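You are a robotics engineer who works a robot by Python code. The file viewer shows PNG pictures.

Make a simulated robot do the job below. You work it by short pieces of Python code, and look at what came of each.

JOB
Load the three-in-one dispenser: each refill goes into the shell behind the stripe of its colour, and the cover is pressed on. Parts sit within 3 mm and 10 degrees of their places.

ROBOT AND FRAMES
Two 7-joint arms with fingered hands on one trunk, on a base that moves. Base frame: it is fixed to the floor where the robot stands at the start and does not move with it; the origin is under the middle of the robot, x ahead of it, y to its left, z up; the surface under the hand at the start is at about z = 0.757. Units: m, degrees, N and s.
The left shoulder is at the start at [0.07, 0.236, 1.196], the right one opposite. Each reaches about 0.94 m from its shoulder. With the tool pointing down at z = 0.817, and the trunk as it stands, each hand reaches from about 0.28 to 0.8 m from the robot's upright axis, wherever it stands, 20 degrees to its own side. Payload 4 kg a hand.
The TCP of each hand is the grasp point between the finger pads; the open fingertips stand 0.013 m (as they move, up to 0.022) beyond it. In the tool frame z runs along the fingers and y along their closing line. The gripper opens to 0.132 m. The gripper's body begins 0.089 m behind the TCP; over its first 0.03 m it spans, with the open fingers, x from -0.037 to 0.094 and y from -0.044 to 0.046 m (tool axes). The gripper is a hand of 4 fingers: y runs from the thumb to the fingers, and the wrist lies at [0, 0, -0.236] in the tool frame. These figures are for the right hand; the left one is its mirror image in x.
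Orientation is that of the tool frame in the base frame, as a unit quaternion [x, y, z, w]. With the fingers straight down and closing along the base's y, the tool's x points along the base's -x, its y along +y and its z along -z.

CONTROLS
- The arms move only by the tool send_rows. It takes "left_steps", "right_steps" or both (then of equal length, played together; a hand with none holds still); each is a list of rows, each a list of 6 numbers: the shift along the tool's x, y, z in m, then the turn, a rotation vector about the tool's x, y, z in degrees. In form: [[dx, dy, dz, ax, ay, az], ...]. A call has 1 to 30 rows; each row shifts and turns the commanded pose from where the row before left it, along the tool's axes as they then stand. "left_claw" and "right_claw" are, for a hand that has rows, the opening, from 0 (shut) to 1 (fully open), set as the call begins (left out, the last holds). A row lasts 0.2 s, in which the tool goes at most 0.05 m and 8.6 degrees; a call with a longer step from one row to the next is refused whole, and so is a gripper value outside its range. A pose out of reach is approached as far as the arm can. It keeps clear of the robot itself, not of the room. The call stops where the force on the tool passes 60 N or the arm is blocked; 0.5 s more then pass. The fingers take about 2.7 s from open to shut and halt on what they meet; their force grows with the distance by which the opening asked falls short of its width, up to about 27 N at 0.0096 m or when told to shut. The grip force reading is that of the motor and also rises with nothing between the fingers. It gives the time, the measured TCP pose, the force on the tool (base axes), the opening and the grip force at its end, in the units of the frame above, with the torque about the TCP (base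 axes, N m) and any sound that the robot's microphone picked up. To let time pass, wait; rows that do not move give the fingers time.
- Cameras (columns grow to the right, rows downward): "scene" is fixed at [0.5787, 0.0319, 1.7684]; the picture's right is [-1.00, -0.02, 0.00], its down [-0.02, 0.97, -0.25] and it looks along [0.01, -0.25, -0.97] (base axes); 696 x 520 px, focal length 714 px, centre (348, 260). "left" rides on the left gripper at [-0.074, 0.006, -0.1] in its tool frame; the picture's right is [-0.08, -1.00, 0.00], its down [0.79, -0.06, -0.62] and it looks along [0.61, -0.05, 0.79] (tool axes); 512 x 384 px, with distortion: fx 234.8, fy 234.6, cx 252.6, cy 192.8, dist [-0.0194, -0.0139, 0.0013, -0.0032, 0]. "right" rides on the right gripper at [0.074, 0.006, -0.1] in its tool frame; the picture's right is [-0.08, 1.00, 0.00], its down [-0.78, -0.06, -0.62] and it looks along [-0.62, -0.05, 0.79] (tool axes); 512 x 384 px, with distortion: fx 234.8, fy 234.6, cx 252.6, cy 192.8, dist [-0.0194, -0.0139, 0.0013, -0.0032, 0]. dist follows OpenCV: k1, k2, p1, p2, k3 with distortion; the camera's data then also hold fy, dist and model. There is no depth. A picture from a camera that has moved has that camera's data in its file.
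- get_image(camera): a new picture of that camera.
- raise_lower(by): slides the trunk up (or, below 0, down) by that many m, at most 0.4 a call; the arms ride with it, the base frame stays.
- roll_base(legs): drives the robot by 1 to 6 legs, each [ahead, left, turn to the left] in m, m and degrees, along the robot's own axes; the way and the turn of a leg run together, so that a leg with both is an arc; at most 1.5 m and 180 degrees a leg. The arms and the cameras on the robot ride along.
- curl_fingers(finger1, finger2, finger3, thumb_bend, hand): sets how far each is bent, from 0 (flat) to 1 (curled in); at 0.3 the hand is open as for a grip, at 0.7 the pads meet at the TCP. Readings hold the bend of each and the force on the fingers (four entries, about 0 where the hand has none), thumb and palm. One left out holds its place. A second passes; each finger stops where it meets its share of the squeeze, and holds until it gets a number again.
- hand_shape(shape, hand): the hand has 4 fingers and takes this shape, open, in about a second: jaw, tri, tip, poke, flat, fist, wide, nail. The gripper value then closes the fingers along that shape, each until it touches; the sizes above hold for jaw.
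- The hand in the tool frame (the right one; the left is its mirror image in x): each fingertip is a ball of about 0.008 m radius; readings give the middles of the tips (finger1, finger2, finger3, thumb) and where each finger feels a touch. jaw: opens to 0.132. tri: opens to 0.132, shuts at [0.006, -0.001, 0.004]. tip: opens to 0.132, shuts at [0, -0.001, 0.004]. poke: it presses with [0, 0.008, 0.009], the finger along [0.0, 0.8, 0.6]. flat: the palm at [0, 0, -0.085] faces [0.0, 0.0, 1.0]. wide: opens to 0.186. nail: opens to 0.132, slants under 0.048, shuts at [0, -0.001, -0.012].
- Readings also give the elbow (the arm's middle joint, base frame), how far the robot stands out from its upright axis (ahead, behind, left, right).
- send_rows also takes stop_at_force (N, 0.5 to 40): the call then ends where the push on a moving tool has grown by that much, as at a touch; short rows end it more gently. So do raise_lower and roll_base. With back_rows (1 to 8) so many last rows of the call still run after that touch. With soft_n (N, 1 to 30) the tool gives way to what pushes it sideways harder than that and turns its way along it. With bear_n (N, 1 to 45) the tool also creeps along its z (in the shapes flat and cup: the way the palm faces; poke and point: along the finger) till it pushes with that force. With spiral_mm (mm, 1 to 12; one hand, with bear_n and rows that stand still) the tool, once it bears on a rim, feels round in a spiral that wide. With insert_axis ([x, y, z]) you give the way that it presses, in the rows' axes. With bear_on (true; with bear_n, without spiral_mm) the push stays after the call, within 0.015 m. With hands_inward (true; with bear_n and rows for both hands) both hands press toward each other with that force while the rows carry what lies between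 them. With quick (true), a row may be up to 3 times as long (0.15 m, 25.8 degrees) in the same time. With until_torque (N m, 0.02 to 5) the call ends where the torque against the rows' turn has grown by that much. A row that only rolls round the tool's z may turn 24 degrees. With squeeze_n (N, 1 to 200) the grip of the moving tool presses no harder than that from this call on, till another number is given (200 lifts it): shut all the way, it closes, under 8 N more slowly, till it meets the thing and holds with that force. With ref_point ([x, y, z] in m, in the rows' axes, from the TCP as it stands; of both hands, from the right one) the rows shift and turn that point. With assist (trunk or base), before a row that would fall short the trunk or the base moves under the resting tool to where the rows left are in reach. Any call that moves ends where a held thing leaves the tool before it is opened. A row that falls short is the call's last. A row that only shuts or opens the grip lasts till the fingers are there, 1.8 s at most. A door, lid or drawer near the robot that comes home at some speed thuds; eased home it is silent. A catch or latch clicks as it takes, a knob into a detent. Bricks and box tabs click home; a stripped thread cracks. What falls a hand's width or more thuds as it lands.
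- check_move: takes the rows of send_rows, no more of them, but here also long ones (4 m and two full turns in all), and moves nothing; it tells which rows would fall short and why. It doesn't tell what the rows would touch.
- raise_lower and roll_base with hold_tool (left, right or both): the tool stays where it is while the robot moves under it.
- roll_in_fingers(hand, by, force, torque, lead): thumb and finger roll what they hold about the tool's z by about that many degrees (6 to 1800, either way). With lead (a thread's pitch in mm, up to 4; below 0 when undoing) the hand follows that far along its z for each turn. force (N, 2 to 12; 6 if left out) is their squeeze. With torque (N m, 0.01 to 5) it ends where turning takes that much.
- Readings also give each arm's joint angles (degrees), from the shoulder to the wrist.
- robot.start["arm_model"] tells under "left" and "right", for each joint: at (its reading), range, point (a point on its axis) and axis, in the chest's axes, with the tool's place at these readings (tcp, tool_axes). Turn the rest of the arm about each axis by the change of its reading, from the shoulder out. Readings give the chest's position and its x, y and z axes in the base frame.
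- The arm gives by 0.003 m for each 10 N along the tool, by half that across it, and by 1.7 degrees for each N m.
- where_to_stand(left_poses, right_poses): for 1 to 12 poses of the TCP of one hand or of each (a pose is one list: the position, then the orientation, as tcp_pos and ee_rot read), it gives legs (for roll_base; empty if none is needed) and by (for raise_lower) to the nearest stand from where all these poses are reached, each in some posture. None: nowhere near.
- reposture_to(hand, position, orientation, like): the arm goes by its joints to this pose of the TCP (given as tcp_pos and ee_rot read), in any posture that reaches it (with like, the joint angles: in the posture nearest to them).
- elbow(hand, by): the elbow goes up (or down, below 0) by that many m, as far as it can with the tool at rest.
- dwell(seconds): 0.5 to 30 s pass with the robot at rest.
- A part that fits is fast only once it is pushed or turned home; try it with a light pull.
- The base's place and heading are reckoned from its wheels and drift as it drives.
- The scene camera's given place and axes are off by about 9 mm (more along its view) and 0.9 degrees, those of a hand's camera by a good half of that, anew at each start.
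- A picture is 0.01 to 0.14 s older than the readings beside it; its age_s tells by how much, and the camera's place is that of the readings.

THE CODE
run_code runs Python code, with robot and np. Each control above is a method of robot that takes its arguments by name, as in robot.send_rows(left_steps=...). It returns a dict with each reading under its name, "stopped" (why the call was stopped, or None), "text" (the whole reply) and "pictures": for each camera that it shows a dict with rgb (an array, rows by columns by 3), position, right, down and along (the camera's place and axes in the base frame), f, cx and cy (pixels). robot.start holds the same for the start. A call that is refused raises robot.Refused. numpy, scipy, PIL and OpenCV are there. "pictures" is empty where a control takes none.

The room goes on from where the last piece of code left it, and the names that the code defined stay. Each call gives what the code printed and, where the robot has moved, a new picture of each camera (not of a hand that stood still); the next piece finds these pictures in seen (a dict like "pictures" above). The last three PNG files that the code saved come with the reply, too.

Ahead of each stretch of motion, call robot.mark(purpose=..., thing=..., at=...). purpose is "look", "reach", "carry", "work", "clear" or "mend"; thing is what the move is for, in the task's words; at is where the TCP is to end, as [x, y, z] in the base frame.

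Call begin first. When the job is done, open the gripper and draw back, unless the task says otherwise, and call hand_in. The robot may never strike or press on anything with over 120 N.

Request:
begin()

```text
The code runs in /workdir/runs/start0.
time_s: 0.0
left_tcp_pos: [0.471, 0.1169, 1.0766]
left_ee_rot: [0.001, 1.0, 0.0, -0.001]
left_force: [0.4, 0.5, 0.0]
left_wrist_torque: [0.03, -0.01, 0.01]
left_gripper_width: 0.1318
left_finger_force: 0.0
left_shape: jaw
left_bend: [0.3, 0.3, 0.3, 0.3]
left_finger forces: [0.0, 0.0, 0.0, 0.0, 0.1, 0.1]
left_fingertips: [[-0.0226, 0.0745, 0.0049], [-0.0005, 0.0746, 0.0054], [0.0237, 0.0742, 0.0055], [0.0003, -0.0757, 0.0043]]
left_joint angles: [128.6, 28.1, -104.4, 108.8, -83.7, 33.2, -101.8]
left_elbow: [0.3267, 0.3723, 1.3919]
right_tcp_pos: [0.464, -0.3566, 1.0336]
right_ee_rot: [0.0, 1.0, 0.0, -0.001]
right_force: [-0.1, -1.0, 0.4]
right_wrist_torque: [-0.03, 0.03, 0.0]
right_gripper_width: 0.1317
right_finger_force: 0.0
right_shape: jaw
right_bend: [0.3, 0.3, 0.3, 0.3]
right_finger forces: [0.1, 0.1, 0.0, 0.1, 0.1, 0.0]
right_fingertips: [[0.0236, 0.0745, 0.0048], [-0.0002, 0.0735, 0.0051], [-0.0226, 0.0732, 0.0046], [0.0001, -0.0741, 0.0036]]
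right_joint angles: [-22.1, 137.0, 22.1, 115.2, -61.8, 34.3, 52.7]
right_elbow: [0.1971, -0.4621, 1.4274]
trunk travel left (down, up): [-0.675, 0.265]
robot x, y, heading: [0.0015, -0.0006, 0.1]
stands out: [0.571, 0.288, 0.441, 0.549]
chest position: [0.0041, -0.0015, 1.1947]
chest axes: [[1.0, 0.0, -0.0032], [0.0, 1.0, 0.0007], [0.0032, -0.0007, 1.0]]
at 0 s; pictures: scene, right, left
```

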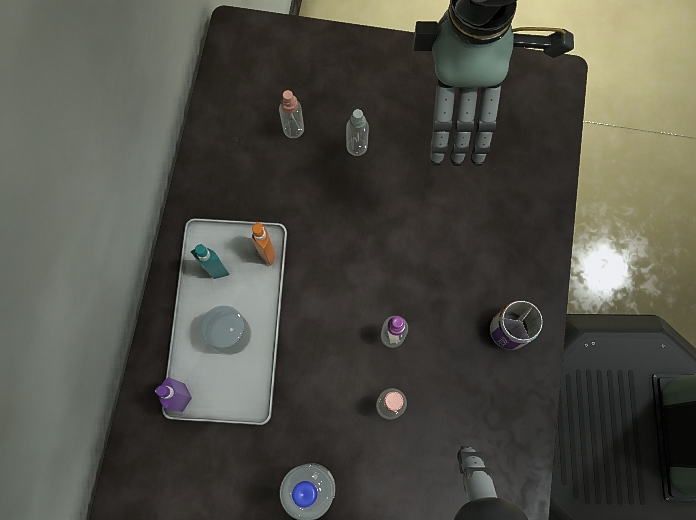

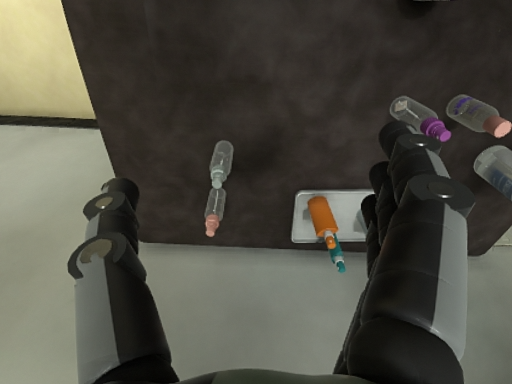

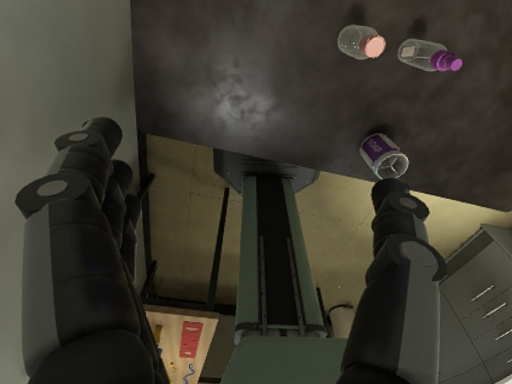

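```python
from PIL import Image
import cv2, json
print(robot.start.keys())
P=robot.start['pictures']
for k,v in P.items():
    print(k,{a:(b if a!='rgb' else b.shape) for a,b in v.items()})
print(robot.start['arm_model'])
def crop(img,x0,y0,x1,y1,s,name=None):
    im=Image.fromarray(img).crop((x0,y0,x1,y1)).resize((int((x1-x0)*s),int((y1-y0)*s)),Image.BICUBIC)
    if name: im.save(name)
    return im
crop(P['scene']['rgb'],140,200,310,440,5,'a.png')
crop(P['scene']['rgb'],475,285,560,365,11,'b.png')
crop(P['left']['rgb'],345,120,425,195,11,'c.png')
```

```text
dict_keys(['stopped', 'text', 'time_s', 'left_tcp_pos', 'left_ee_rot', 'left_force', 'left_wrist_torque', 'left_gripper_width', 'left_finger_force', 'left_shape', 'left_bend', 'left_finger forces', 'left_fingertips', 'left_joint angles', 'left_elbow', 'right_tcp_pos', 'right_ee_rot', 'right_force', 'right_wrist_torque', 'right_gripper_width', 'right_finger_force', 'right_shape', 'right_bend', 'right_finger forces', 'right_fingertips', 'right_joint angles', 'right_elbow', 'trunk travel left (down, up)', 'robot x, y, heading', 'stands out', 'chest position', 'chest axes', 'pictures', 'arm_model'])
scene {'position': array([0.5787, 0.0319, 1.7684]), 'right': array([-0.9998, -0.0217,  0.    ]), 'down': array([-0.021 ,  0.9685, -0.2482]), 'along': array([ 0.0054, -0.2481, -0.9687]), 'f': 714.3, 'cx': 348.0, 'cy': 260.0, 'age_s': 0.098, 'rgb': (520, 696, 3)}
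right {'position': array([ 0.3906, -0.3505,  1.1333]), 'right': array([0.0768, 0.997 , 0.0018]), 'down': array([ 0.7865, -0.0616,  0.6146]), 'along': array([ 0.6129, -0.0458, -0.7888]), 'f': 234.8, 'cx': 252.6, 'cy': 192.8, 'fy': 234.6, 'dist': array([-0.0194, -0.0139,  0.0013, -0.0032,  0.    ]), 'model': 'radial', 'age_s': 0.095, 'rgb': (384, 512, 3)}
left {'position': array([0.5434, 0.1224, 1.1769]), 'right': array([ 7.820e-02, -9.969e-01, -1.000e-04]), 'down': array([-0.7834, -0.0615,  0.6185]), 'along': array([-0.6166, -0.0484, -0.7858]), 'f': 234.8, 'cx': 252.6, 'cy': 192.8, 'fy': 234.6, 'dist': array([-0.0194, -0.0139,  0.0013, -0.0032,  0.    ]), 'model': 'radial', 'age_s': 0.11, 'rgb': (384, 512, 3)}
{'left': {'at': [128.57, 28.09, -104.4, 108.75, -83.68, 33.24, -101.76], 'range': [[-66.0, 170.0], [-23.0, 147.0], [-147.0, 147.0], [2.0, 144.0], [-84.0, 84.0], [-115.0, 115.0], [-172.0, 172.0]], 'point': [[0.0662, 0.1631, 0.0004], [0.0662, 0.2364, 0.0003], [0.1379, 0.2855, 0.0578], [0.3213, 0.3733, 0.1949], [0.4206, 0.1095, 0.187], [0.463, 0.1183, 0.1215], [0.4633, 0.1182, 0.0665]], 'axis': [[0.0, -1.0, 0.0007], [-0.6259, 0.0006, 0.7799], [-0.6881, -0.4712, -0.5518], [0.5149, 0.2187, -0.8289], [-0.8159, -0.1716, -0.5522], [-0.2047, 0.9788, -0.0017], [-0.005, 0.0007, 1.0]], 'slides': [False, False, False, False, False, False, False], 'tcp': [0.4642, 0.1181, -0.1148], 'tool_axes': [[-1.0, -0.0008, -0.005], [-0.0008, 1.0, -0.0007], [0.005, -0.0007, -1.0]]}, 'right': {'at': [-22.15, 136.97, 22.1, 115.21, -61.75, 34.3, 52.72], 'range': [[-66.0, 170.0], [-23.0, 147.0], [-147.0, 147.0], [2.0, 144.0], [-84.0, 84.0], [-115.0, 115.0], [-172.0, 172.0]], 'point': [[0.0662, -0.1614, 0.0006], [0.0662, -0.2346, 0.0007], [0.0947, -0.3057, 0.0714], [0.1912, -0.4628, 0.2329], [0.4213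, -0.3275, 0.1422], [0.4568, -0.3543, 0.0776], [0.4571, -0.3544, 0.0226]], 'axis': [[0.0, -1.0, 0.0007], [-0.9274, 0.0003, 0.3741], [0.2735, -0.6818, 0.6785], [-0.1124, 0.6779, 0.7265], [0.6543, -0.4998, 0.5675], [0.6056, 0.7958, 0.0026], [0.0054, -0.0008, -1.0]], 'slides': [False, False, False, False, False, False, False], 'tcp': [0.4581, -0.3545, -0.1588], 'tool_axes': [[-1.0, -0.0001, -0.0054], [0.0, 1.0, -0.0008], [0.0054, -0.0008, -1.0]]}}
at 0 s; pictures: a.png, b.png, c.png
```

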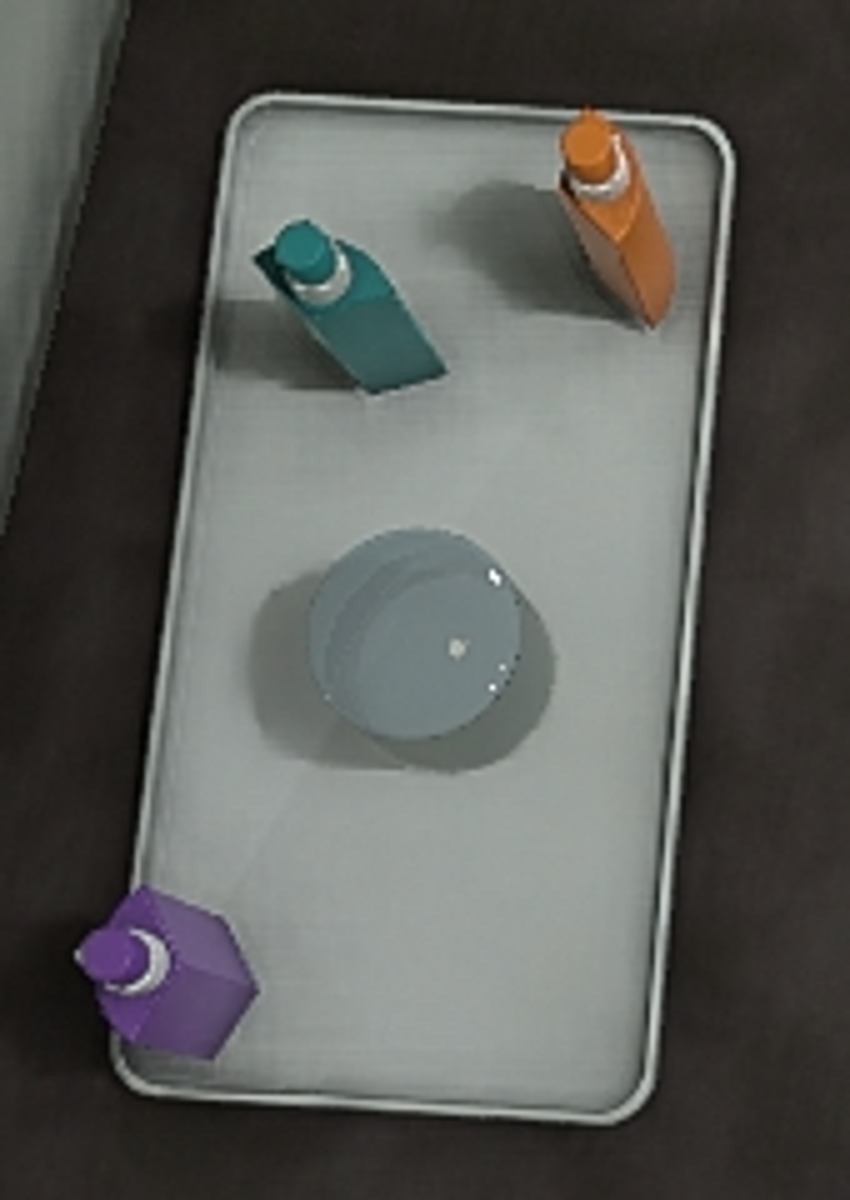

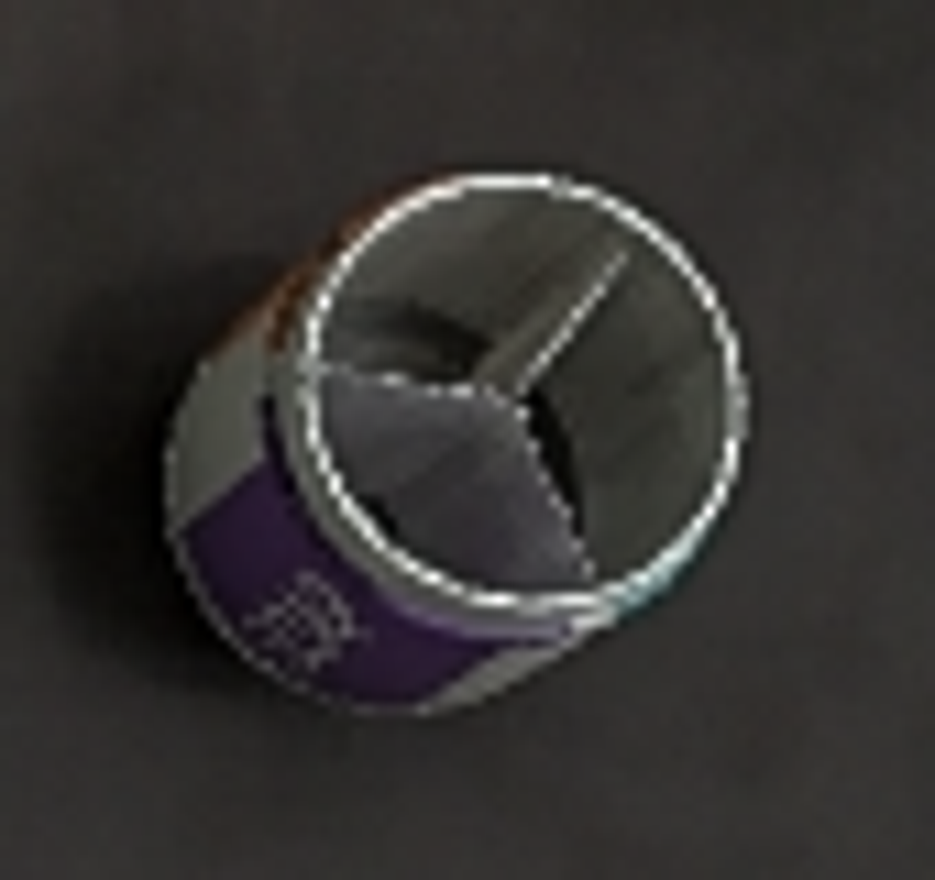

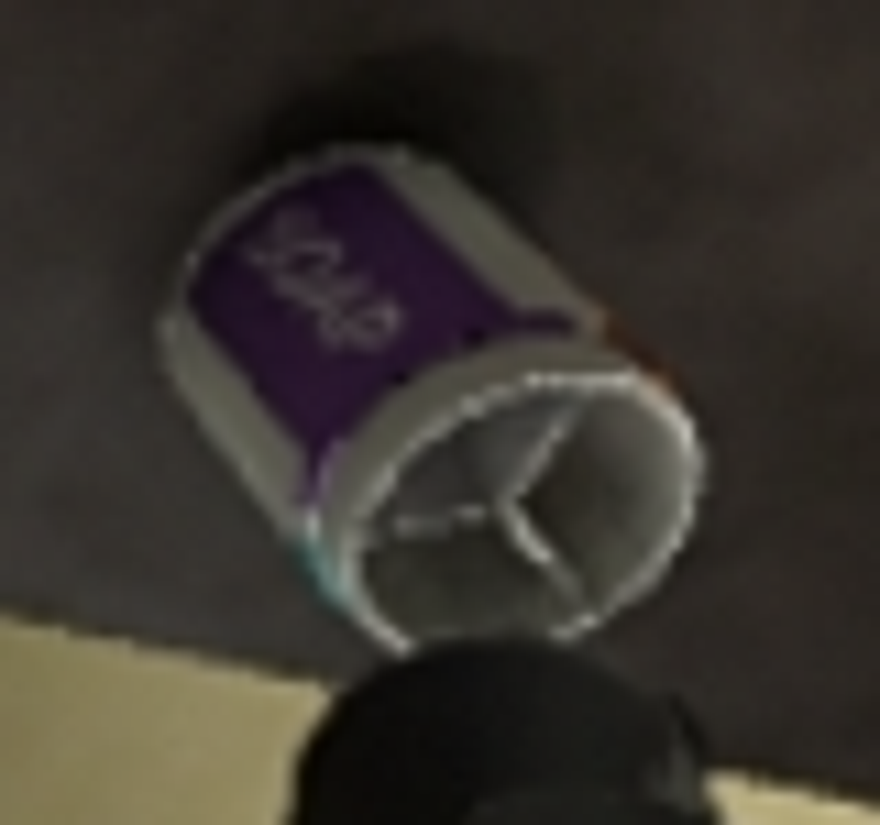

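```python
def avg(cam,n=8):
    ims=[]
    for i in range(n):
        r=robot.get_image(camera=cam)
        p=r['pictures'][cam]
        ims.append(p['rgb'].astype(np.float32))
    q=dict(p); q['rgb']=np.clip(np.mean(ims,0)+.5,0,255).astype(np.uint8); q['std']=np.std(ims,0).mean(); q['f32']=np.mean(ims,0)
    return q
S0=avg('scene',12); R0=avg('right',12); L0=avg('left',12)
print(S0['std'],R0['std'],L0['std'])
def ray(p,u,v):
    if 'dist' in p:
        K=np.array([[p['f'],0,p['cx']],[0,p['fy'],p['cy']],[0,0,1]])
        xy=cv2.undistortPoints(np.array([[[u,v]]],float),K,np.array(p['dist']))[0,0]
    else:
        xy=[(u-p['cx'])/p['f'],(v-p['cy'])/p['f']]
    d=xy[0]*np.array(p['right'])+xy[1]*np.array(p['down'])+np.array(p['along'])
    return d/np.linalg.norm(d)
def onz(p,u,v,z):
    d=ray(p,u,v); o=np.array(p['position']); return o+d*(z-o[2])/d[2]
def proj(p,X):
    X=np.atleast_2d(X)-np.array(p['position'])
    z=X@p['along']; x=X@p['right']/z; y=X@p['down']/z
    if 'dist' in p:
        k1,k2,p1,p2,k3=p['dist']; r2=x*x+y*y; s=1+k1*r2+k2*r2*r2+k3*r2**3
        xd=x*s+2*p1*x*y+p2*(r2+2*x*x); yd=y*s+p1*(r2+2*y*y)+2*p2*x*y
        return np.c_[p['f']*xd+p['cx'],p['fy']*yd+p['cy']]
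    return np.c_[p['f']*x+p['cx'],p['f']*y+p['cy']]
def tri(obs):
    A=np.zeros((3,3));b=np.zeros(3)
    for p,u,v in obs:
        d=ray(p,u,v);M=np.eye(3)-np.outer(d,d);A+=M;b+=M@p['position']
    X=np.linalg.solve(A,b)
    return X,[np.round(proj(p,X)[0]-[u,v],2) for p,u,v in obs]
def crop(img,x0,y0,x1,y1,s,name=None,gam=1.0):
    a=img[y0:y1,x0:x1].astype(np.float32)
    a=cv2.resize(a,None,fx=s,fy=s,interpolation=cv2.INTER_CUBIC)
    a=(255*(np.clip(a,0,255)/255)**gam).astype(np.uint8)
    if name: Image.fromarray(a).save(name)
    return a
crop(S0['f32'],180,210,290,290,10,'a.png',.7)
crop(S0['f32'],145,295,265,425,8,'b.png',.7)
crop(R0['f32'],285,180,385,280,10,'c.png',.7)
```

```text
0.71598625 4.0081673 2.195232
at 0 s; pictures: a.png, b.png, c.png
```

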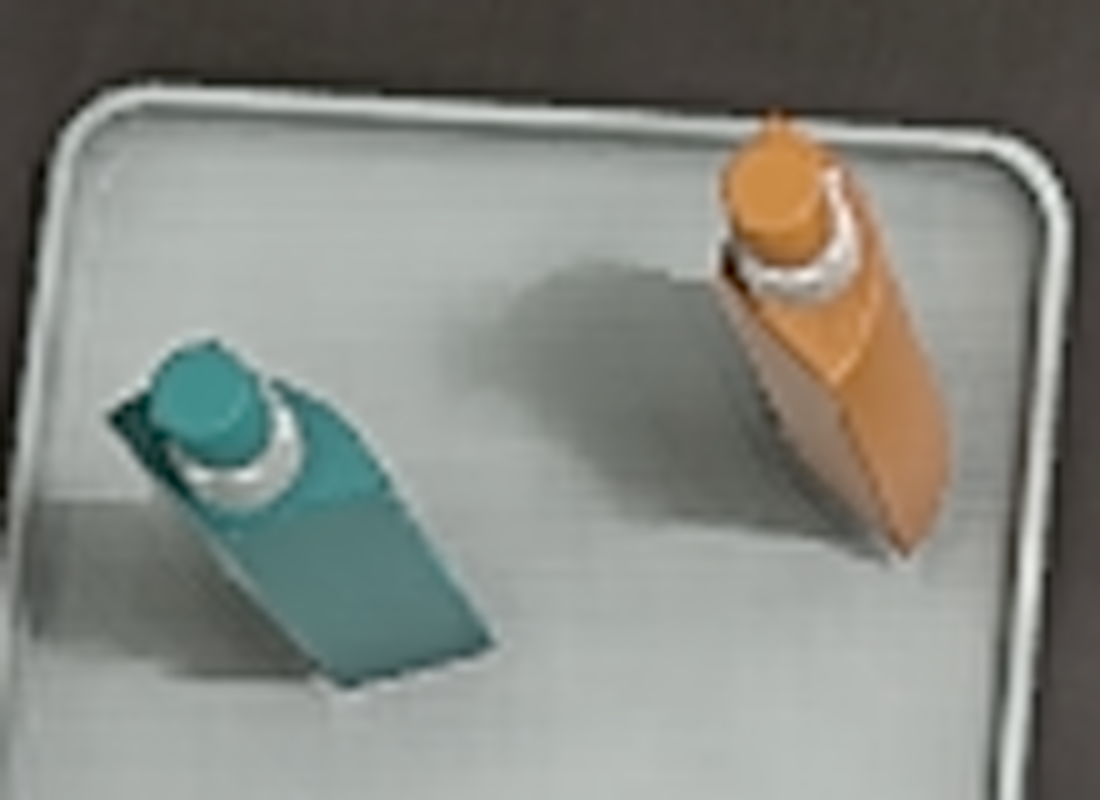

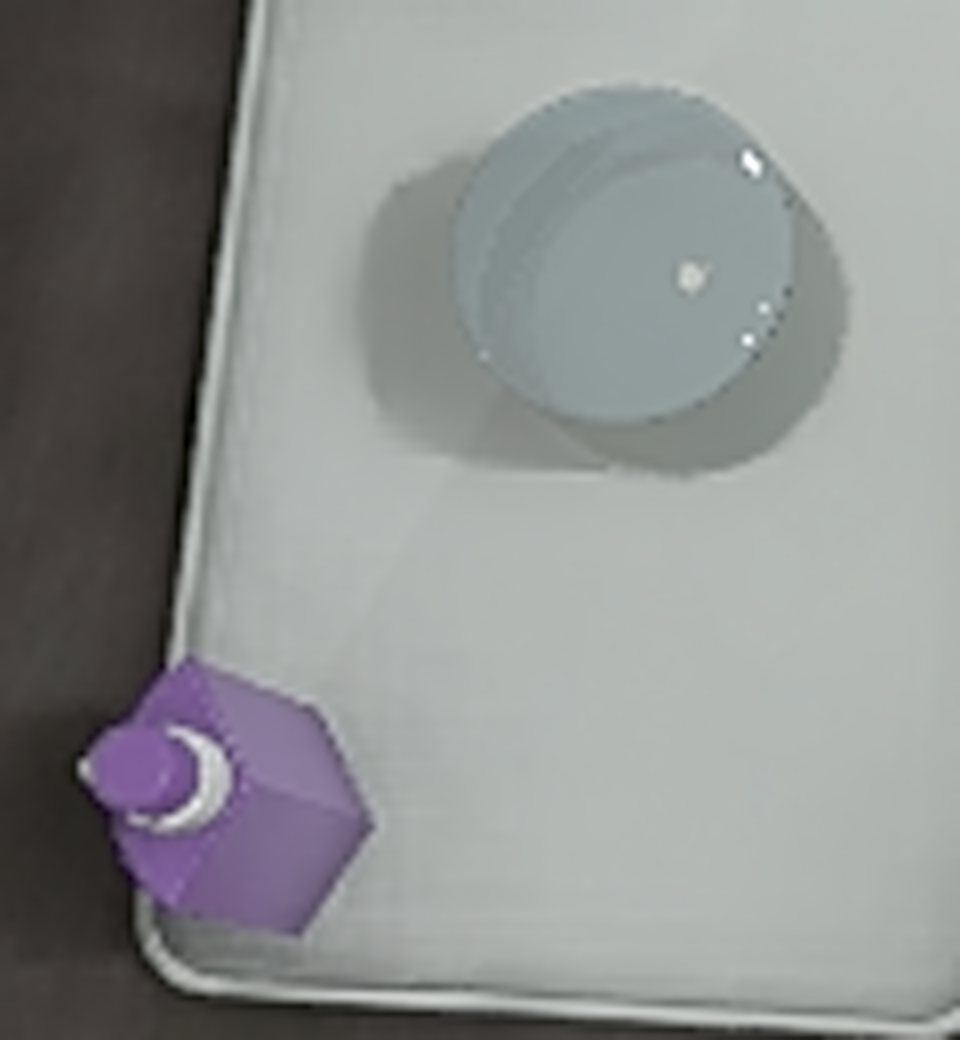

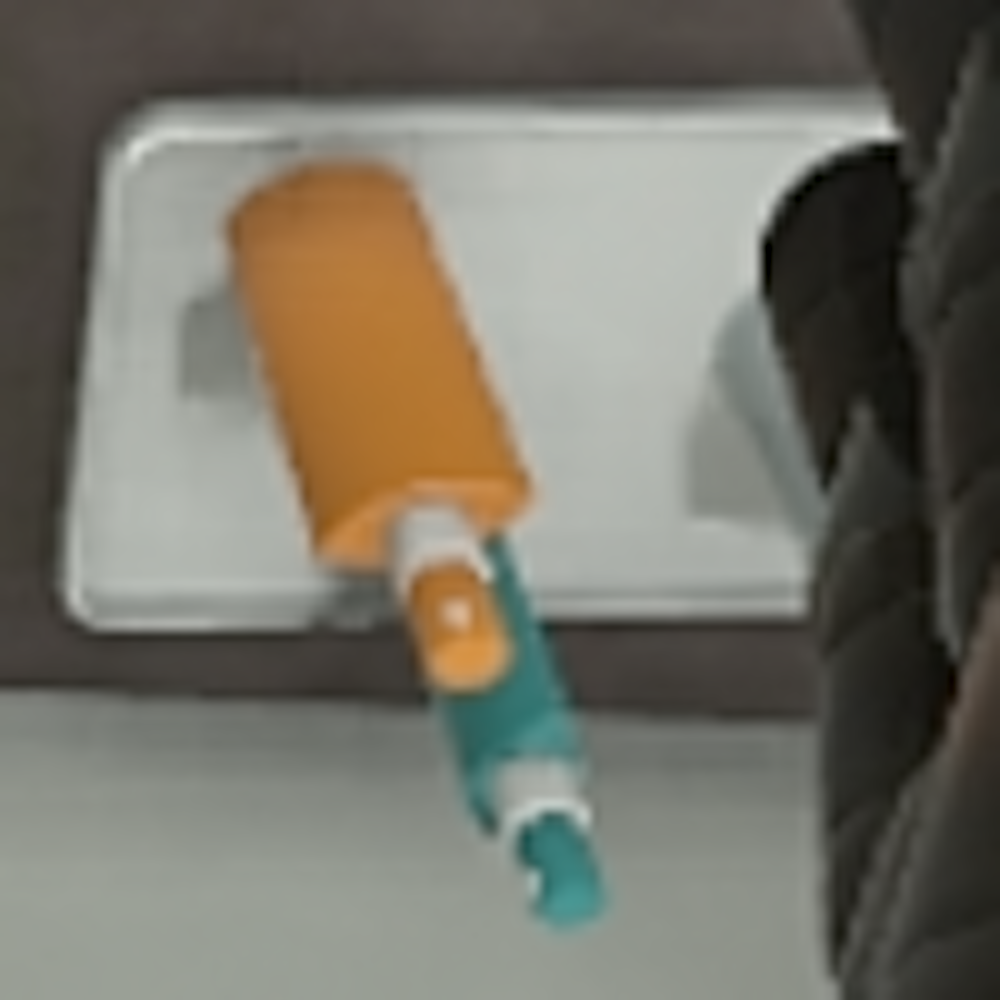

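```python
np.set_printoptions(precision=4,suppress=True,linewidth=150)
print('orange top',tri([(S0,257.2,228.8),(R0,331.5,246.0)]))
print('teal top',tri([(S0,200.1,249.0),(R0,341.8,269.5)]))
print('shell rim',tri([(S0,522.7,320.6),(L0,392.5,167.3)]))
print('purple cap',tri([(S0,397,323),(L0,457,64),(R0,445,136)]))
print('pink cap',tri([(S0,394,401),(L0,375,46),(R0,503,128)]))
print('pink2',tri([(S0,288,95),(R0,210,233)]))
print('clear',tri([(S0,358,114),(R0,217,185)]))
z=0.757
for n,(u,v) in dict(or_corner=(270.5,265.8),teal_c1=(229.7,274.4),teal_c2=(214.3,279.1),pur_apex=(145+374/8,295+826/8),pur_c1=(145+299/8,295+936/8),pur_c2=(145+318/8,295+708/8),cover=(145+680/8,295+308/8),shell=(475+385/11,285+497/11),
  t1=(186,219),t2=(287,224),t3=(270,425),t4=(162,419),tb1=(213,6),tb2=(589,56),tb3=(551,519),tb4=(88,519),blue=(308,490)).items():
    print(n,onz(S0,u,v,z+.002))
for zz in (0.82,0.83,0.84,0.85,0.86):
    print(zz,'teal c1 top',onz(S0,218.8,259.5,zz),'teal c2 top',onz(S0,202.5,263.6,zz),'or',onz(S0,263.5,248.8,zz),'pur',onz(S0,145+245/8,295+783/8,zz))
crop(S0['f32'],475,285,560,365,11,'b.png',.6)
crop(L0['f32'],345,120,425,195,11,'c.png',.6)
crop(S0['f32'],260,290,440,520,5,'a.png',.6)
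```

```text
orange top (array([ 0.7051, -0.2391,  0.8806]), [array([-1.95, -3.23]), array([ 2.31, -1.81])])
teal top (array([ 0.7773, -0.2104,  0.879 ]), [array([-1.75, -2.99]), array([ 1.91, -1.44])])
shell rim (array([ 0.3546, -0.1284,  0.8442]), [array([-0.65, -0.31]), array([-0.42,  0.42])])
purple cap (array([ 0.5211, -0.1215,  0.8728]), [array([-0.97, -3.85]), array([-1.6 , -2.06]), array([ 3.78, -2.06])])
pink cap (array([ 0.5243, -0.0247,  0.8516]), [array([-1.91, -3.26]), array([-1.92, -0.54]), array([ 2.7, -1.6])])
pink2 (array([ 0.6728, -0.4379,  0.8675]), [array([-0.52, -3.37]), array([ 2.53, -1.38])])
clear (array([ 0.5757, -0.4099,  0.8691]), [array([-0.86, -3.06]), array([ 2.64, -1.66])])
or_corner [ 0.6969 -0.2155  0.759 ]
teal_c1 [ 0.7555 -0.2013  0.759 ]
teal_c2 [ 0.7774 -0.1939  0.759 ]
pur_apex [ 0.7971 -0.0236  0.759 ]
pur_c1 [ 0.8087 -0.0046  0.759 ]
pur_c2 [ 0.8085 -0.0436  0.759 ]
cover [ 0.7497 -0.1152  0.759 ]
shell [ 0.3516 -0.1286  0.759 ]
t1 [ 0.8255 -0.2841  0.759 ]
t2 [ 0.6757 -0.2796  0.759 ]
t3 [0.6866 0.0102 0.759 ]
t4 [0.8361 0.0054 0.759 ]
tb1 [ 0.8101 -0.6427  0.759 ]
tb2 [ 0.2123 -0.5662  0.759 ]
tb3 [0.3057 0.1243 0.759 ]
tb4 [0.9236 0.1377 0.759 ]
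blue [0.6313 0.0944 0.759 ]
0.82 teal c1 top [ 0.7611 -0.2079  0.82  ] teal c2 top [ 0.783  -0.2016  0.82  ] or [ 0.7006 -0.2244  0.82  ] pur [ 0.8056 -0.0267  0.82  ]
0.83 teal c1 top [ 0.7592 -0.2053  0.83  ] teal c2 top [ 0.7809 -0.1991  0.83  ] or [ 0.6993 -0.2217  0.83  ] pur [ 0.8032 -0.0261  0.83  ]
0.84 teal c1 top [ 0.7572 -0.2028  0.84  ] teal c2 top [ 0.7787 -0.1967  0.84  ] or [ 0.698 -0.219  0.84 ] pur [ 0.8008 -0.0255  0.84  ]
0.85 teal c1 top [ 0.7553 -0.2003  0.85  ] teal c2 top [ 0.7765 -0.1942  0.85  ] or [ 0.6967 -0.2163  0.85  ] pur [ 0.7984 -0.0248  0.85  ]
0.86 teal c1 top [ 0.7534 -0.1978  0.86  ] teal c2 top [ 0.7744 -0.1917  0.86  ] or [ 0.6955 -0.2136  0.86  ] pur [ 0.796  -0.0242  0.86  ]
at 0 s; pictures: b.png, c.png, a.png
```

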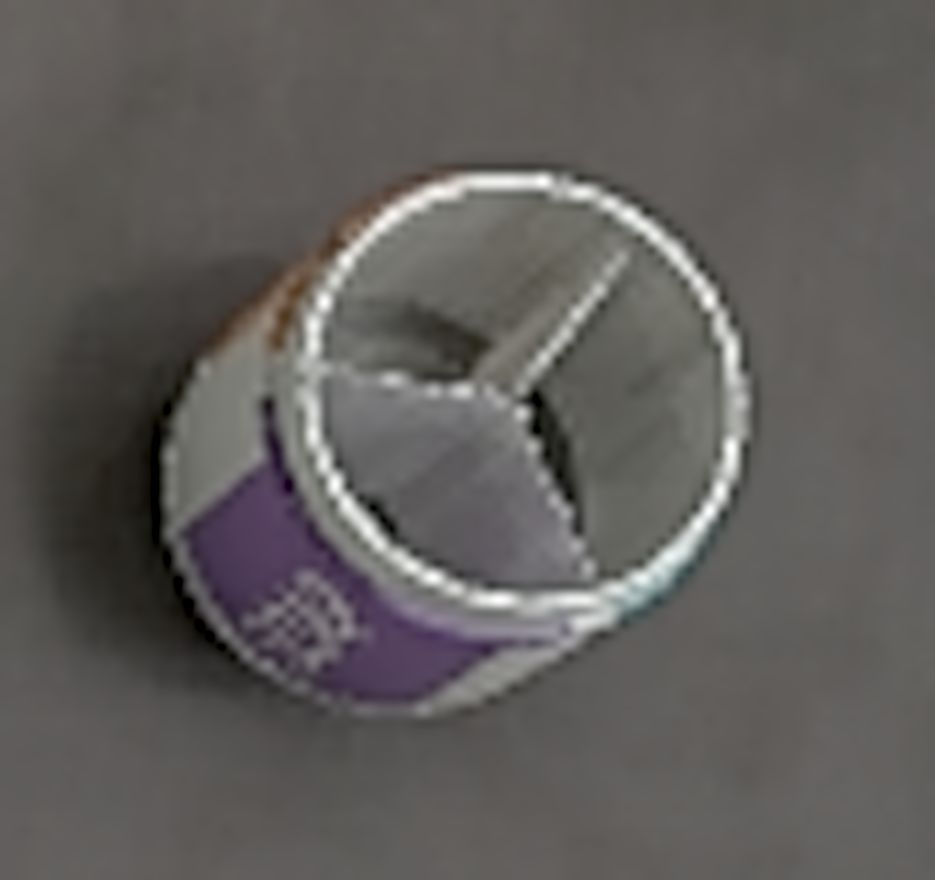

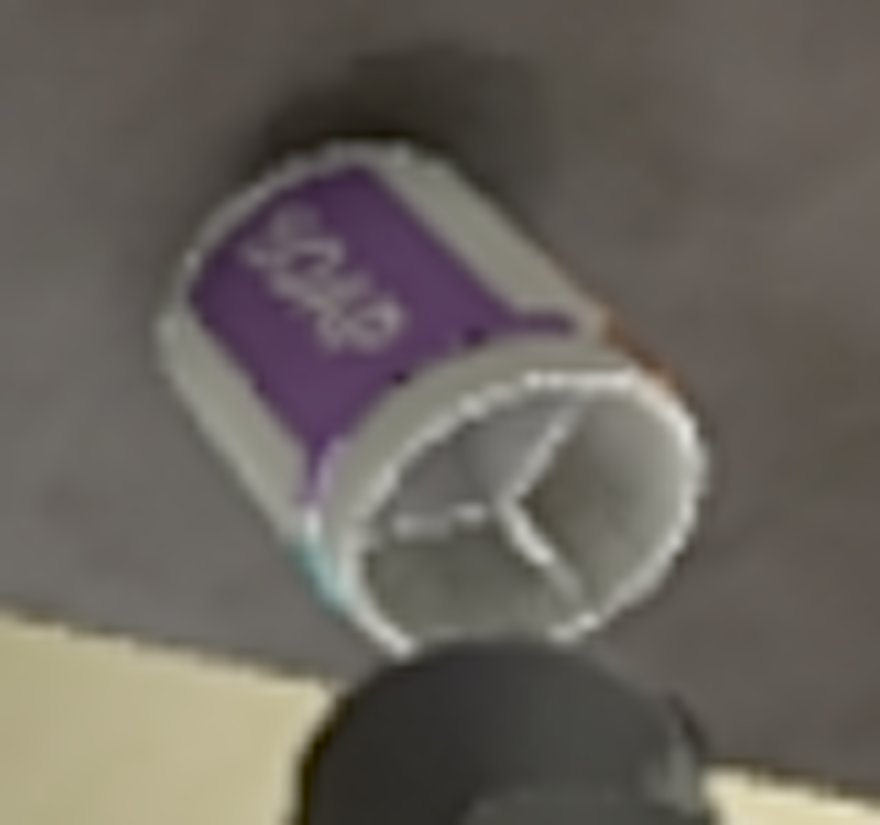

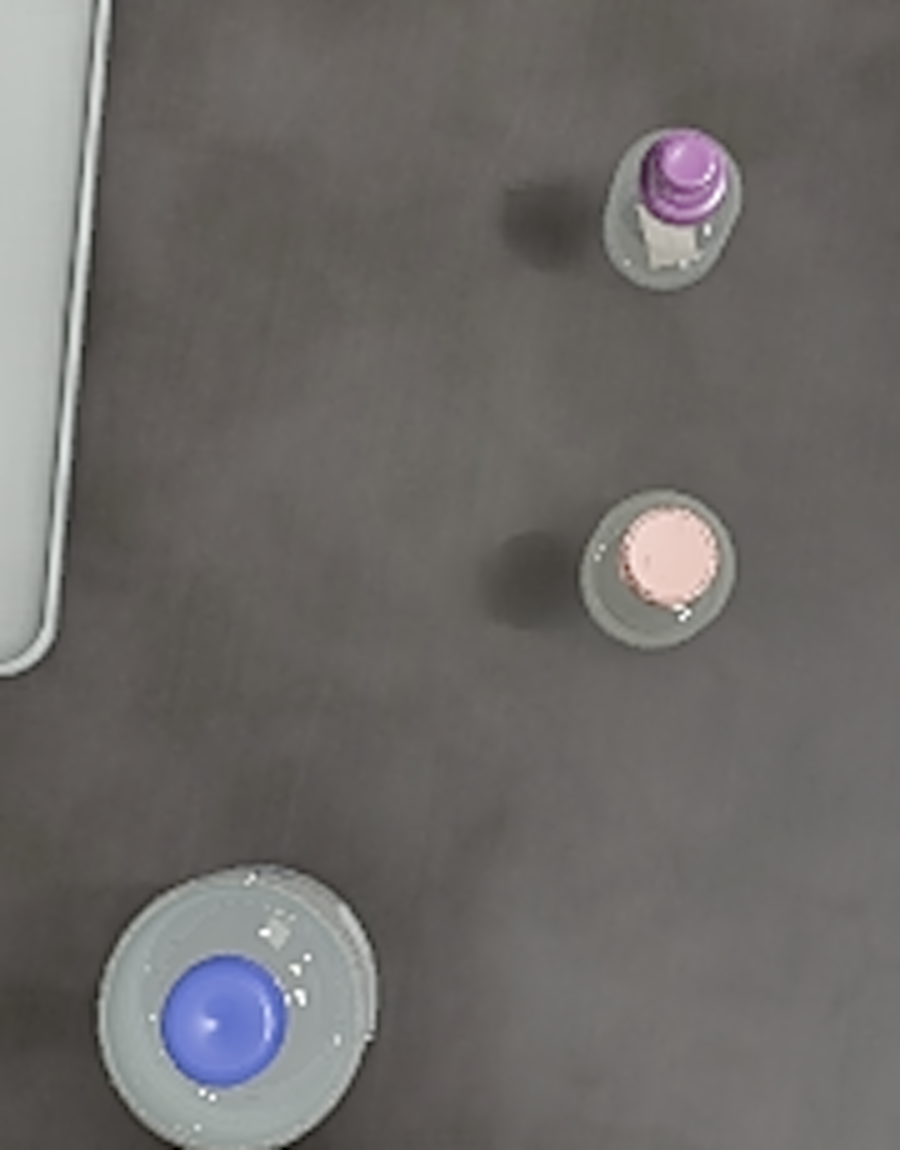

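```python
from scipy.spatial.transform import Rotation as Rot, Slerp
def Rdown(phi):
    c,s=np.cos(np.radians(phi)),np.sin(np.radians(phi))
    return np.array([[-c,-s,0],[-s,c,0],[0,0,-1.]]).T
def pose(p,phi): return list(map(float,p))+list(map(float,Rot.from_matrix(Rdown(phi)).as_quat()))
sh=np.array([0.353,-0.128])
def slot(a): return sh+0.013*np.array([np.cos(np.radians(a)),np.sin(np.radians(a))])
picks=dict(purple=([0.81,-0.024],-2,53.5,53.5),orange=([0.703,-0.236],14,-66.5,113.5),teal=([0.776,-0.207],79,173.5,-6.5))
allp=[]
for k,(p,f0,a,f1) in picks.items():
    ps=[pose([*p,0.865],f0),pose([*p,0.98],f0),pose([*slot(a),1.0],f1),pose([*slot(a),0.865],f1)]
    allp+=ps
    print(k,'R',robot.where_to_stand(right_poses=ps)['text'])
    print(k,'L',robot.where_to_stand(left_poses=ps)['text'])
print(robot.where_to_stand(right_poses=allp))
print(robot.where_to_stand(left_poses=allp))
```

```text
purple R legs: [[0.075, 0.075, 0.0], [0.0, 0.0, 90.0]]
by: 0.1
purple L legs: [[0.15, 0.0, 0.0], [0.0, 0.0, -30.0]]
by: 0.0
orange R legs: [[0.075, -0.075, 0.0]]
by: 0.0
orange L legs: [[0.15, 0.0, 0.0], [0.0, 0.0, -30.0]]
by: 0.0
teal R legs: [[0.075, -0.225, 0.0], [0.0, 0.0, 30.0]]
by: 0.0
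teal L legs: [[0.15, 0.0, 0.0], [0.0, 0.0, -30.0]]
by: 0.0
{'stopped': None, 'text': 'legs: [[0.075, 0.075, 0.0], [0.0, 0.0, 90.0]]\nby: 0.1', 'legs': [[0.075, 0.075, 0.0], [0.0, 0.0, 90.0]], 'by': 0.1, 'pictures': {}}
{'stopped': None, 'text': 'legs: [[0.15, 0.0, 0.0], [0.0, 0.0, -30.0]]\nby: 0.0', 'legs': [[0.15, 0.0, 0.0], [0.0, 0.0, -30.0]], 'by': 0.0, 'pictures': {}}
at 0 s; pictures: scene
```

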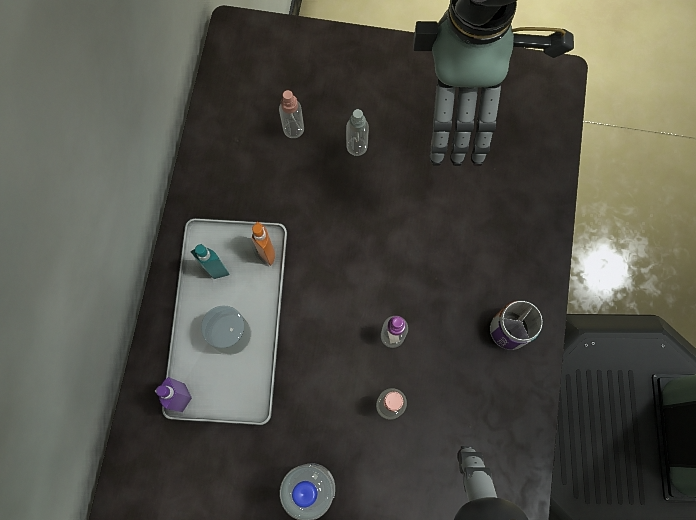

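```python
crop(L0['f32'],0,0,512,384,2,'a.png',.6)
crop(R0['f32'],0,0,512,384,2,'b.png',.7)
crop(S0['f32'],0,0,696,520,1.6,'c.png',.6)
print('table corner',onz(L0,136,131,0.757),onz(L0,512,212,0.757),onz(L0,130,0,0.757))
for z in (0.15,0.25,0.35): print(z,onz(S0,567,315,z),onz(S0,660,317,z),onz(S0,655,378,z),onz(L0,213,150,z),onz(L0,320,172,z))
AM=robot.start['arm_model']
def fk(side,q):
    m=AM[side]; R=np.eye(3); t=np.zeros(3); pts=[];axs=[]
    for i in range(7):
        p=np.array(m['point'][i]);a=np.array(m['axis'][i]);a=a/np.linalg.norm(a)
        pts.append(R@p+t);axs.append(R@a)
        Ri=Rot.from_rotvec(a*np.radians(q[i]-m['at'][i])).as_matrix()
        t=R@(p-Ri@p)+t; R=R@Ri
    return R@np.array(m['tcp'])+t, R@np.array(m['tool_axes']).T, np.array(pts),np.array(axs)
for s in ('left','right'):
    p,R,pts,axs=fk(s,AM[s]['at']); print(p,np.linalg.norm(pts[3]-pts[1]),np.linalg.norm(pts[5]-pts[3]))
    p,R,pts,axs=fk(s,[0,0,0,0,0,0,0]); print(p,R,pts,axs)
```

```text
table corner [0.3454 0.3277 0.757 ] [ 0.2049 -0.5836  0.757 ] [0.546  0.2948 0.757 ]
0.15 [ 0.0827 -0.2633  0.15  ] [-0.1302 -0.2633  0.15  ] [-0.107  -0.1243  0.15  ] [-0.0127  0.2719  0.15  ] [-0.0967 -0.2812  0.15  ]
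0.25 [ 0.1133 -0.2451  0.25  ] [-0.0864 -0.245   0.25  ] [-0.0646 -0.1146  0.25  ] [0.0414 0.2574 0.25  ] [-0.0344 -0.2419  0.25  ]
0.35 [ 0.144  -0.2268  0.35  ] [-0.0426 -0.2268  0.35  ] [-0.0222 -0.105   0.35  ] [0.0956 0.2428 0.35  ] [ 0.0279 -0.2026  0.35  ]
[ 0.4642  0.1181 -0.1148] 0.348836322650036 0.3008179682133366
[ 0.0691  0.2357 -0.9421] [[ 0.0001  1.      0.0031]
 [ 1.     -0.0001 -0.0008]
 [-0.0008  0.0031 -1.    ]] [[ 0.0662  0.1631  0.0004]
 [ 0.0662  0.2364  0.0004]
 [ 0.0665  0.2363 -0.1038]
 [ 0.0986  0.2361 -0.3469]
 [ 0.068   0.2359 -0.6273]
 [ 0.0683  0.2358 -0.7058]
 [ 0.0685  0.2359 -0.7608]] [[ 0.     -1.      0.0007]
 [ 1.      0.0001  0.0031]
 [-0.0031  0.0007  1.    ]
 [ 0.0001 -1.      0.0008]
 [ 1.      0.      0.003 ]
 [ 0.     -1.      0.0008]
 [-0.0031  0.0008  1.    ]]
[ 0.4581 -0.3545 -0.1588] 0.34873640475293083 0.3262417815056802
[ 0.0692 -0.2353 -0.9416] [[ 0.0001  1.      0.0032]
 [ 1.     -0.0002 -0.0008]
 [-0.0008  0.0032 -1.    ]] [[ 0.0662 -0.1614  0.0006]
 [ 0.0662 -0.2346  0.0007]
 [ 0.0665 -0.2346 -0.1035]
 [ 0.0987 -0.2348 -0.3465]
 [ 0.0681 -0.235  -0.6268]
 [ 0.0684 -0.2351 -0.7052]
 [ 0.0686 -0.2351 -0.7602]] [[ 0.     -1.      0.0007]
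 [-1.      0.     -0.0032]
 [ 0.0032 -0.0009 -1.    ]
 [-0.     -1.      0.0009]
 [-1.      0.0001 -0.0031]
 [-0.0001 -1.      0.0008]
 [ 0.0032 -0.0008 -1.    ]]
at 0 s; pictures: a.png, b.png, c.png
```

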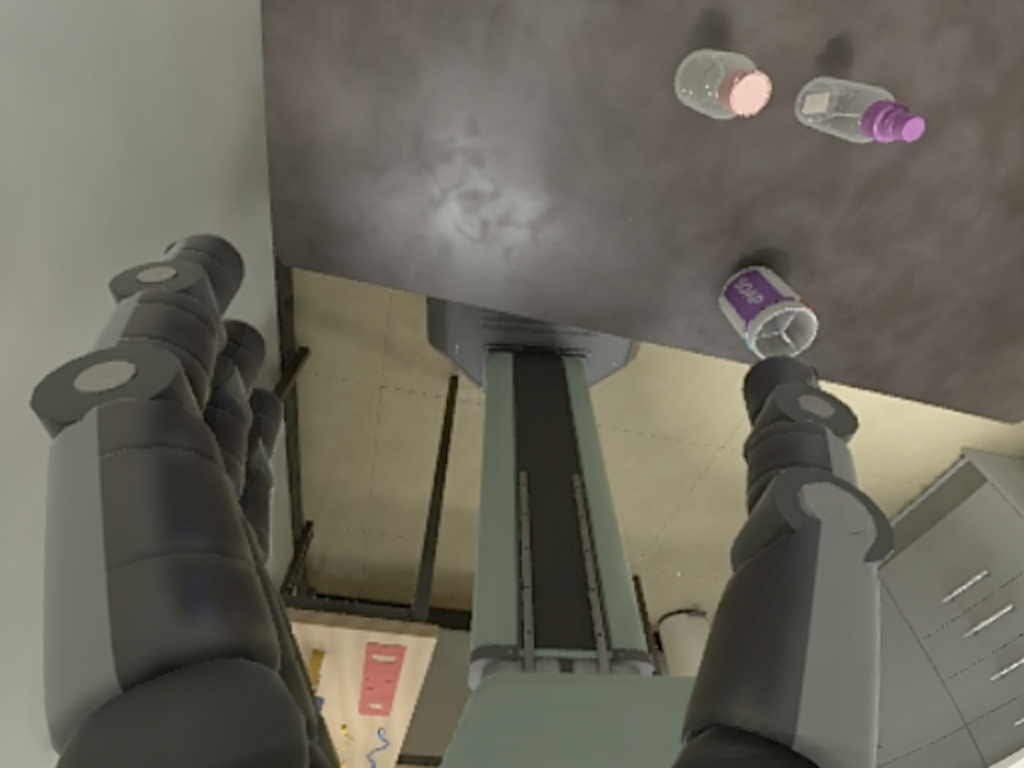

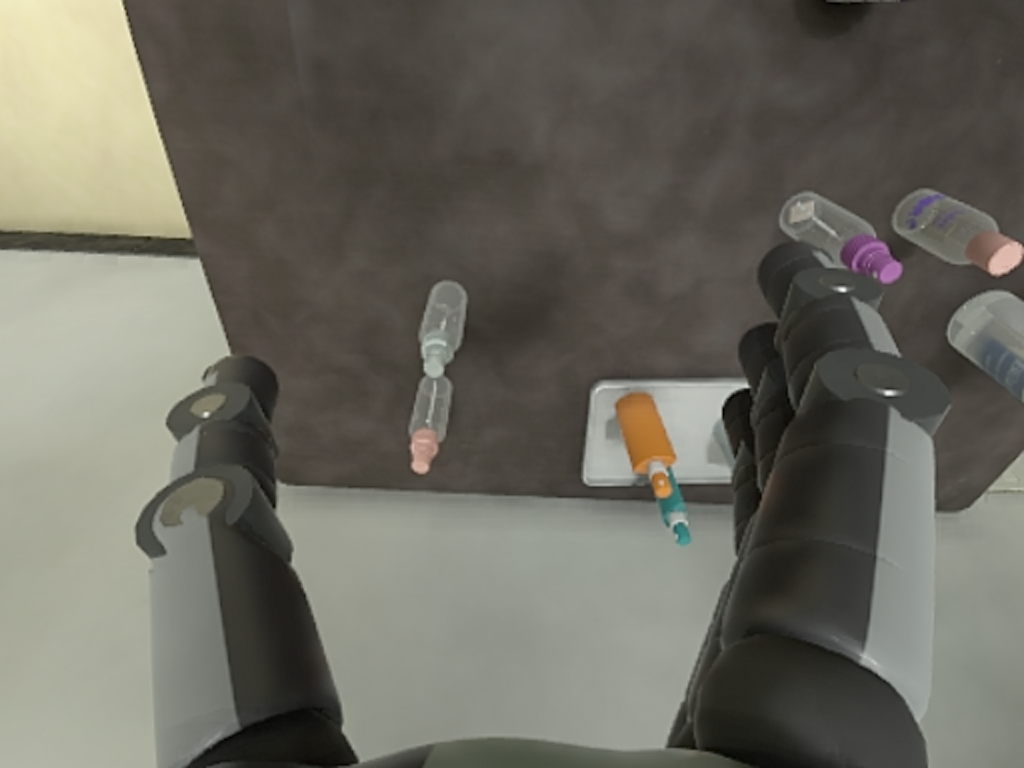

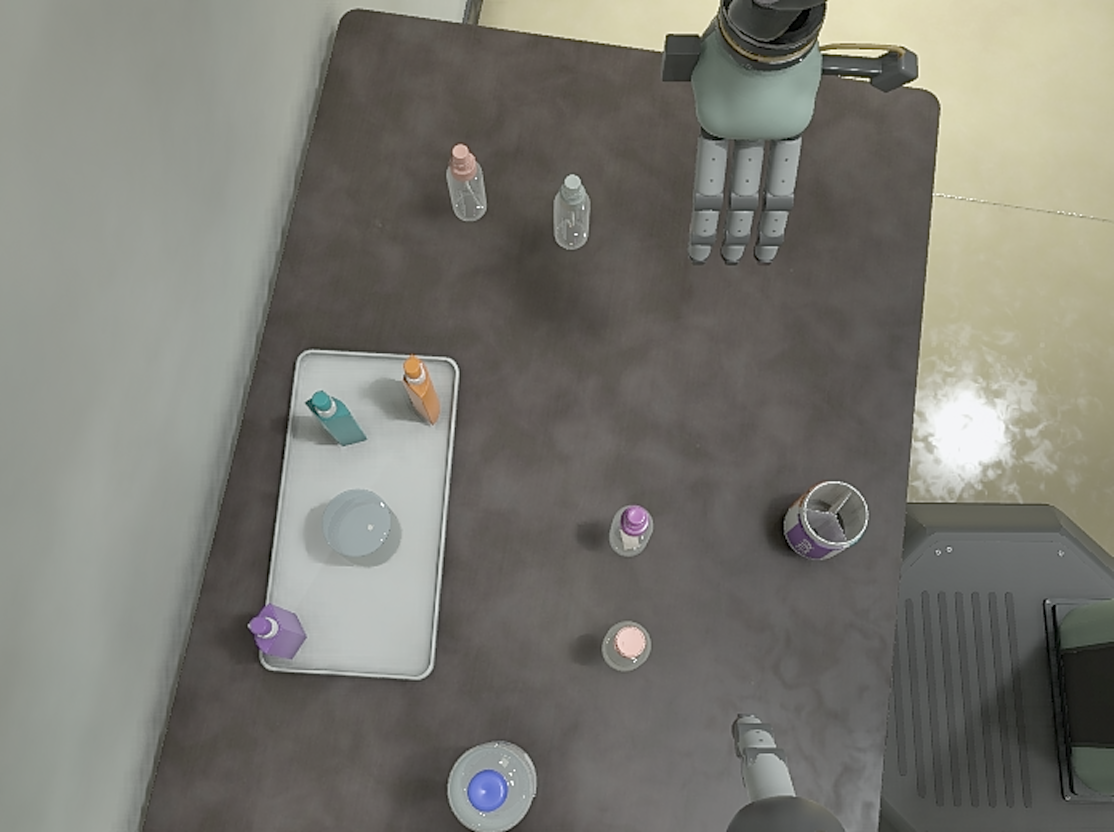

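```python
crop(R0['f32'],0,95,130,150,8,'a.png',.7)
print('far wall foot',onz(R0,2,116,0),onz(R0,94,119.5,0))
print('left wall foot',onz(L0,146,135,0),onz(L0,151,260,0))
print('cabinet',onz(L0,483,229,0),onz(L0,440,272,0))
print('table far edge',onz(R0,145,242,.757),onz(R0,365,252,.757),onz(R0,470,256,.757))
def rows_between(p0,R0_,p1,R1_,n=1):
    rows=[];sl=Slerp([0,1],Rot.from_matrix([R0_,R1_]));pp,Rp=np.array(p0),R0_
    for i in range(1,n+1):
        t=i/n;p=np.array(p0)*(1-t)+np.array(p1)*t;R=sl(t).as_matrix()
        rows.append(list(Rp.T@(p-pp))+list(Rot.from_matrix(Rp.T@R).as_rotvec(degrees=True)));pp,Rp=p,R
    return [[float(x) for x in r] for r in rows]
def Rz(a): return Rot.from_euler('z',a,degrees=True).as_matrix()
def test(theta,wps,b=(0,0)):
    p0=np.array(robot.start['left_tcp_pos']);f0=0;rows=[]
    for p,f in wps:
        p1=Rz(-theta)@(np.array(p)-[b[0],b[1],0]);f1=f-theta
        n=max(1,int(np.ceil(abs(f1-f0)/90)))
        for i in range(n):
            pa=p0+(p1-p0)*i/n;pb=p0+(p1-p0)*(i+1)/n
            rows+=rows_between(pa,Rdown(f0+(f1-f0)*i/n),pb,Rdown(f0+(f1-f0)*(i+1)/n))
        p0,f0=p1,f1
    return robot.check_move(left_steps=rows)
def seq(p,f0,a,f1): return [([*p,0.98],f0),([*p,0.865],f0),([*p,1.02],f0),([*slot(a),1.02],f1),([*slot(a),0.865],f1)]
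for th in (-38,-45):
    for name,args in dict(p1=([0.81,-0.024],-2,53.5,53.5),p2=([0.81,-0.024],178,53.5,233.5),o1=([0.703,-0.236],14,-66.5,113.5),o2=([0.703,-0.236],-166,-66.5,-66.5),t1=([0.776,-0.207],79,173.5,-6.5)).items():
        r=test(th,seq(*args)); print(th,name,r['text'])
```

```text
far wall foot [ 0.68   -1.6335  0.    ] [ 0.7488 -1.1629  0.    ]
left wall foot [-0.0308  0.6493  0.    ] [-1.1498  0.8298  0.    ]
cabinet [-0.5895 -1.7357  0.    ] [-1.1525 -1.7134  0.    ]
table far edge [ 0.8137 -0.6443  0.757 ] [ 0.8971 -0.0995  0.757 ] [0.9449 0.2005 0.757 ]
-38 p1 left hand would fall short: row 3 (row 3: joint 3, 5 at its end (1 is at the shoulder); short by 0.007 m and 0.0 degrees; another posture of the arm reaches the last pose; with assist the robot looks for a place from which the rows are in reach)
left fingertips at the last pose, as now bent (base frame): [[0.281, 0.151, 0.862], [0.281, 0.128, 0.862], [0.282, 0.105, 0.862], [0.431, 0.132, 0.863]]
-38 p2 left hand would fall short: row 5, 6, 7 (row 5: joint 3, 5 at its end (1 is at the shoulder); short by 0.008 m and 0.0 degrees; another posture of the arm reaches the last pose; with assist the robot looks for a place from which the rows are in reach)
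left fingertips at the last pose, as now bent (base frame): [[0.43, 0.109, 0.862], [0.429, 0.132, 0.862], [0.429, 0.155, 0.862], [0.279, 0.128, 0.863]]
-38 o1 every row is in reach
left fingertips at the last pose, as now bent (base frame): [[0.312, 0.056, 0.862], [0.332, 0.045, 0.862], [0.352, 0.034, 0.862], [0.403, 0.177, 0.863]]
-38 o2 left hand would fall short: row 2, 3, 4, 5 (row 2: joint 3, 7 at its end (1 is at the shoulder); short by 0.141 m and 64.0 degrees; another posture of the arm reaches the last pose; with assist the robot looks for a place from which the rows are in reach)
left fingertips at the last pose, as now bent (base frame): [[0.423, 0.165, 0.862], [0.402, 0.176, 0.862], [0.382, 0.187, 0.862], [0.331, 0.044, 0.863]]
-38 t1 left hand would fall short: row 2, 3, 4 (row 2: joint 3 at its end (1 is at the shoulder); short by 0.034 m and 11.0 degrees; another posture of the arm reaches the last pose; with assist the robot looks for a place from which the rows are in reach)
left fingertips at the last pose, as now bent (base frame): [[0.326, 0.185, 0.862], [0.306, 0.173, 0.862], [0.286, 0.161, 0.862], [0.384, 0.045, 0.863]]
-45 p1 every row is in reach
left fingertips at the last pose, as now bent (base frame): [[0.26, 0.184, 0.862], [0.264, 0.161, 0.862], [0.267, 0.139, 0.862], [0.412, 0.184, 0.863]]
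-45 p2 left hand would fall short: row 6, 7 (row 6: joint 5, 7 at its end (1 is at the shoulder); short by 0.064 m and 8.0 degrees; another posture of the arm reaches the last pose; with assist the robot looks for a place from which the rows are in reach)
left fingertips at the last pose, as now bent (base frame): [[0.413, 0.161, 0.862], [0.41, 0.183, 0.862], [0.407, 0.206, 0.862], [0.262, 0.161, 0.863]]
-45 o1 every row is in reach
left fingertips at the last pose, as now bent (base frame): [[0.302, 0.094, 0.862], [0.324, 0.086, 0.862], [0.345, 0.077, 0.862], [0.379, 0.225, 0.863]]
-45 o2 left hand would fall short: row 1, 2, 3, 4, 5 (row 1: joint 3, 7 at its end (1 is at the shoulder); short by 0.004 m and 2.0 degrees; another posture of the arm reaches the last pose; with assist the robot looks for a place from which the rows are in reach)
left fingertips at the last pose, as now bent (base frame): [[0.399, 0.215, 0.862], [0.378, 0.224, 0.862], [0.357, 0.232, 0.862], [0.323, 0.084, 0.863]]
-45 t1 left hand would fall short: row 2, 4, 6 (row 2: joint 3 at its end (1 is at the shoulder); short by 0.006 m and 2.0 degrees; another posture of the arm reaches the last pose; with assist the robot looks for a place from which the rows are in reach)
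left fingertips at the last pose, as now bent (base frame): [[0.3, 0.223, 0.862], [0.282, 0.209, 0.862], [0.264, 0.195, 0.862], [0.376, 0.092, 0.863]]
at 0 s; pictures: scene, a.png
```

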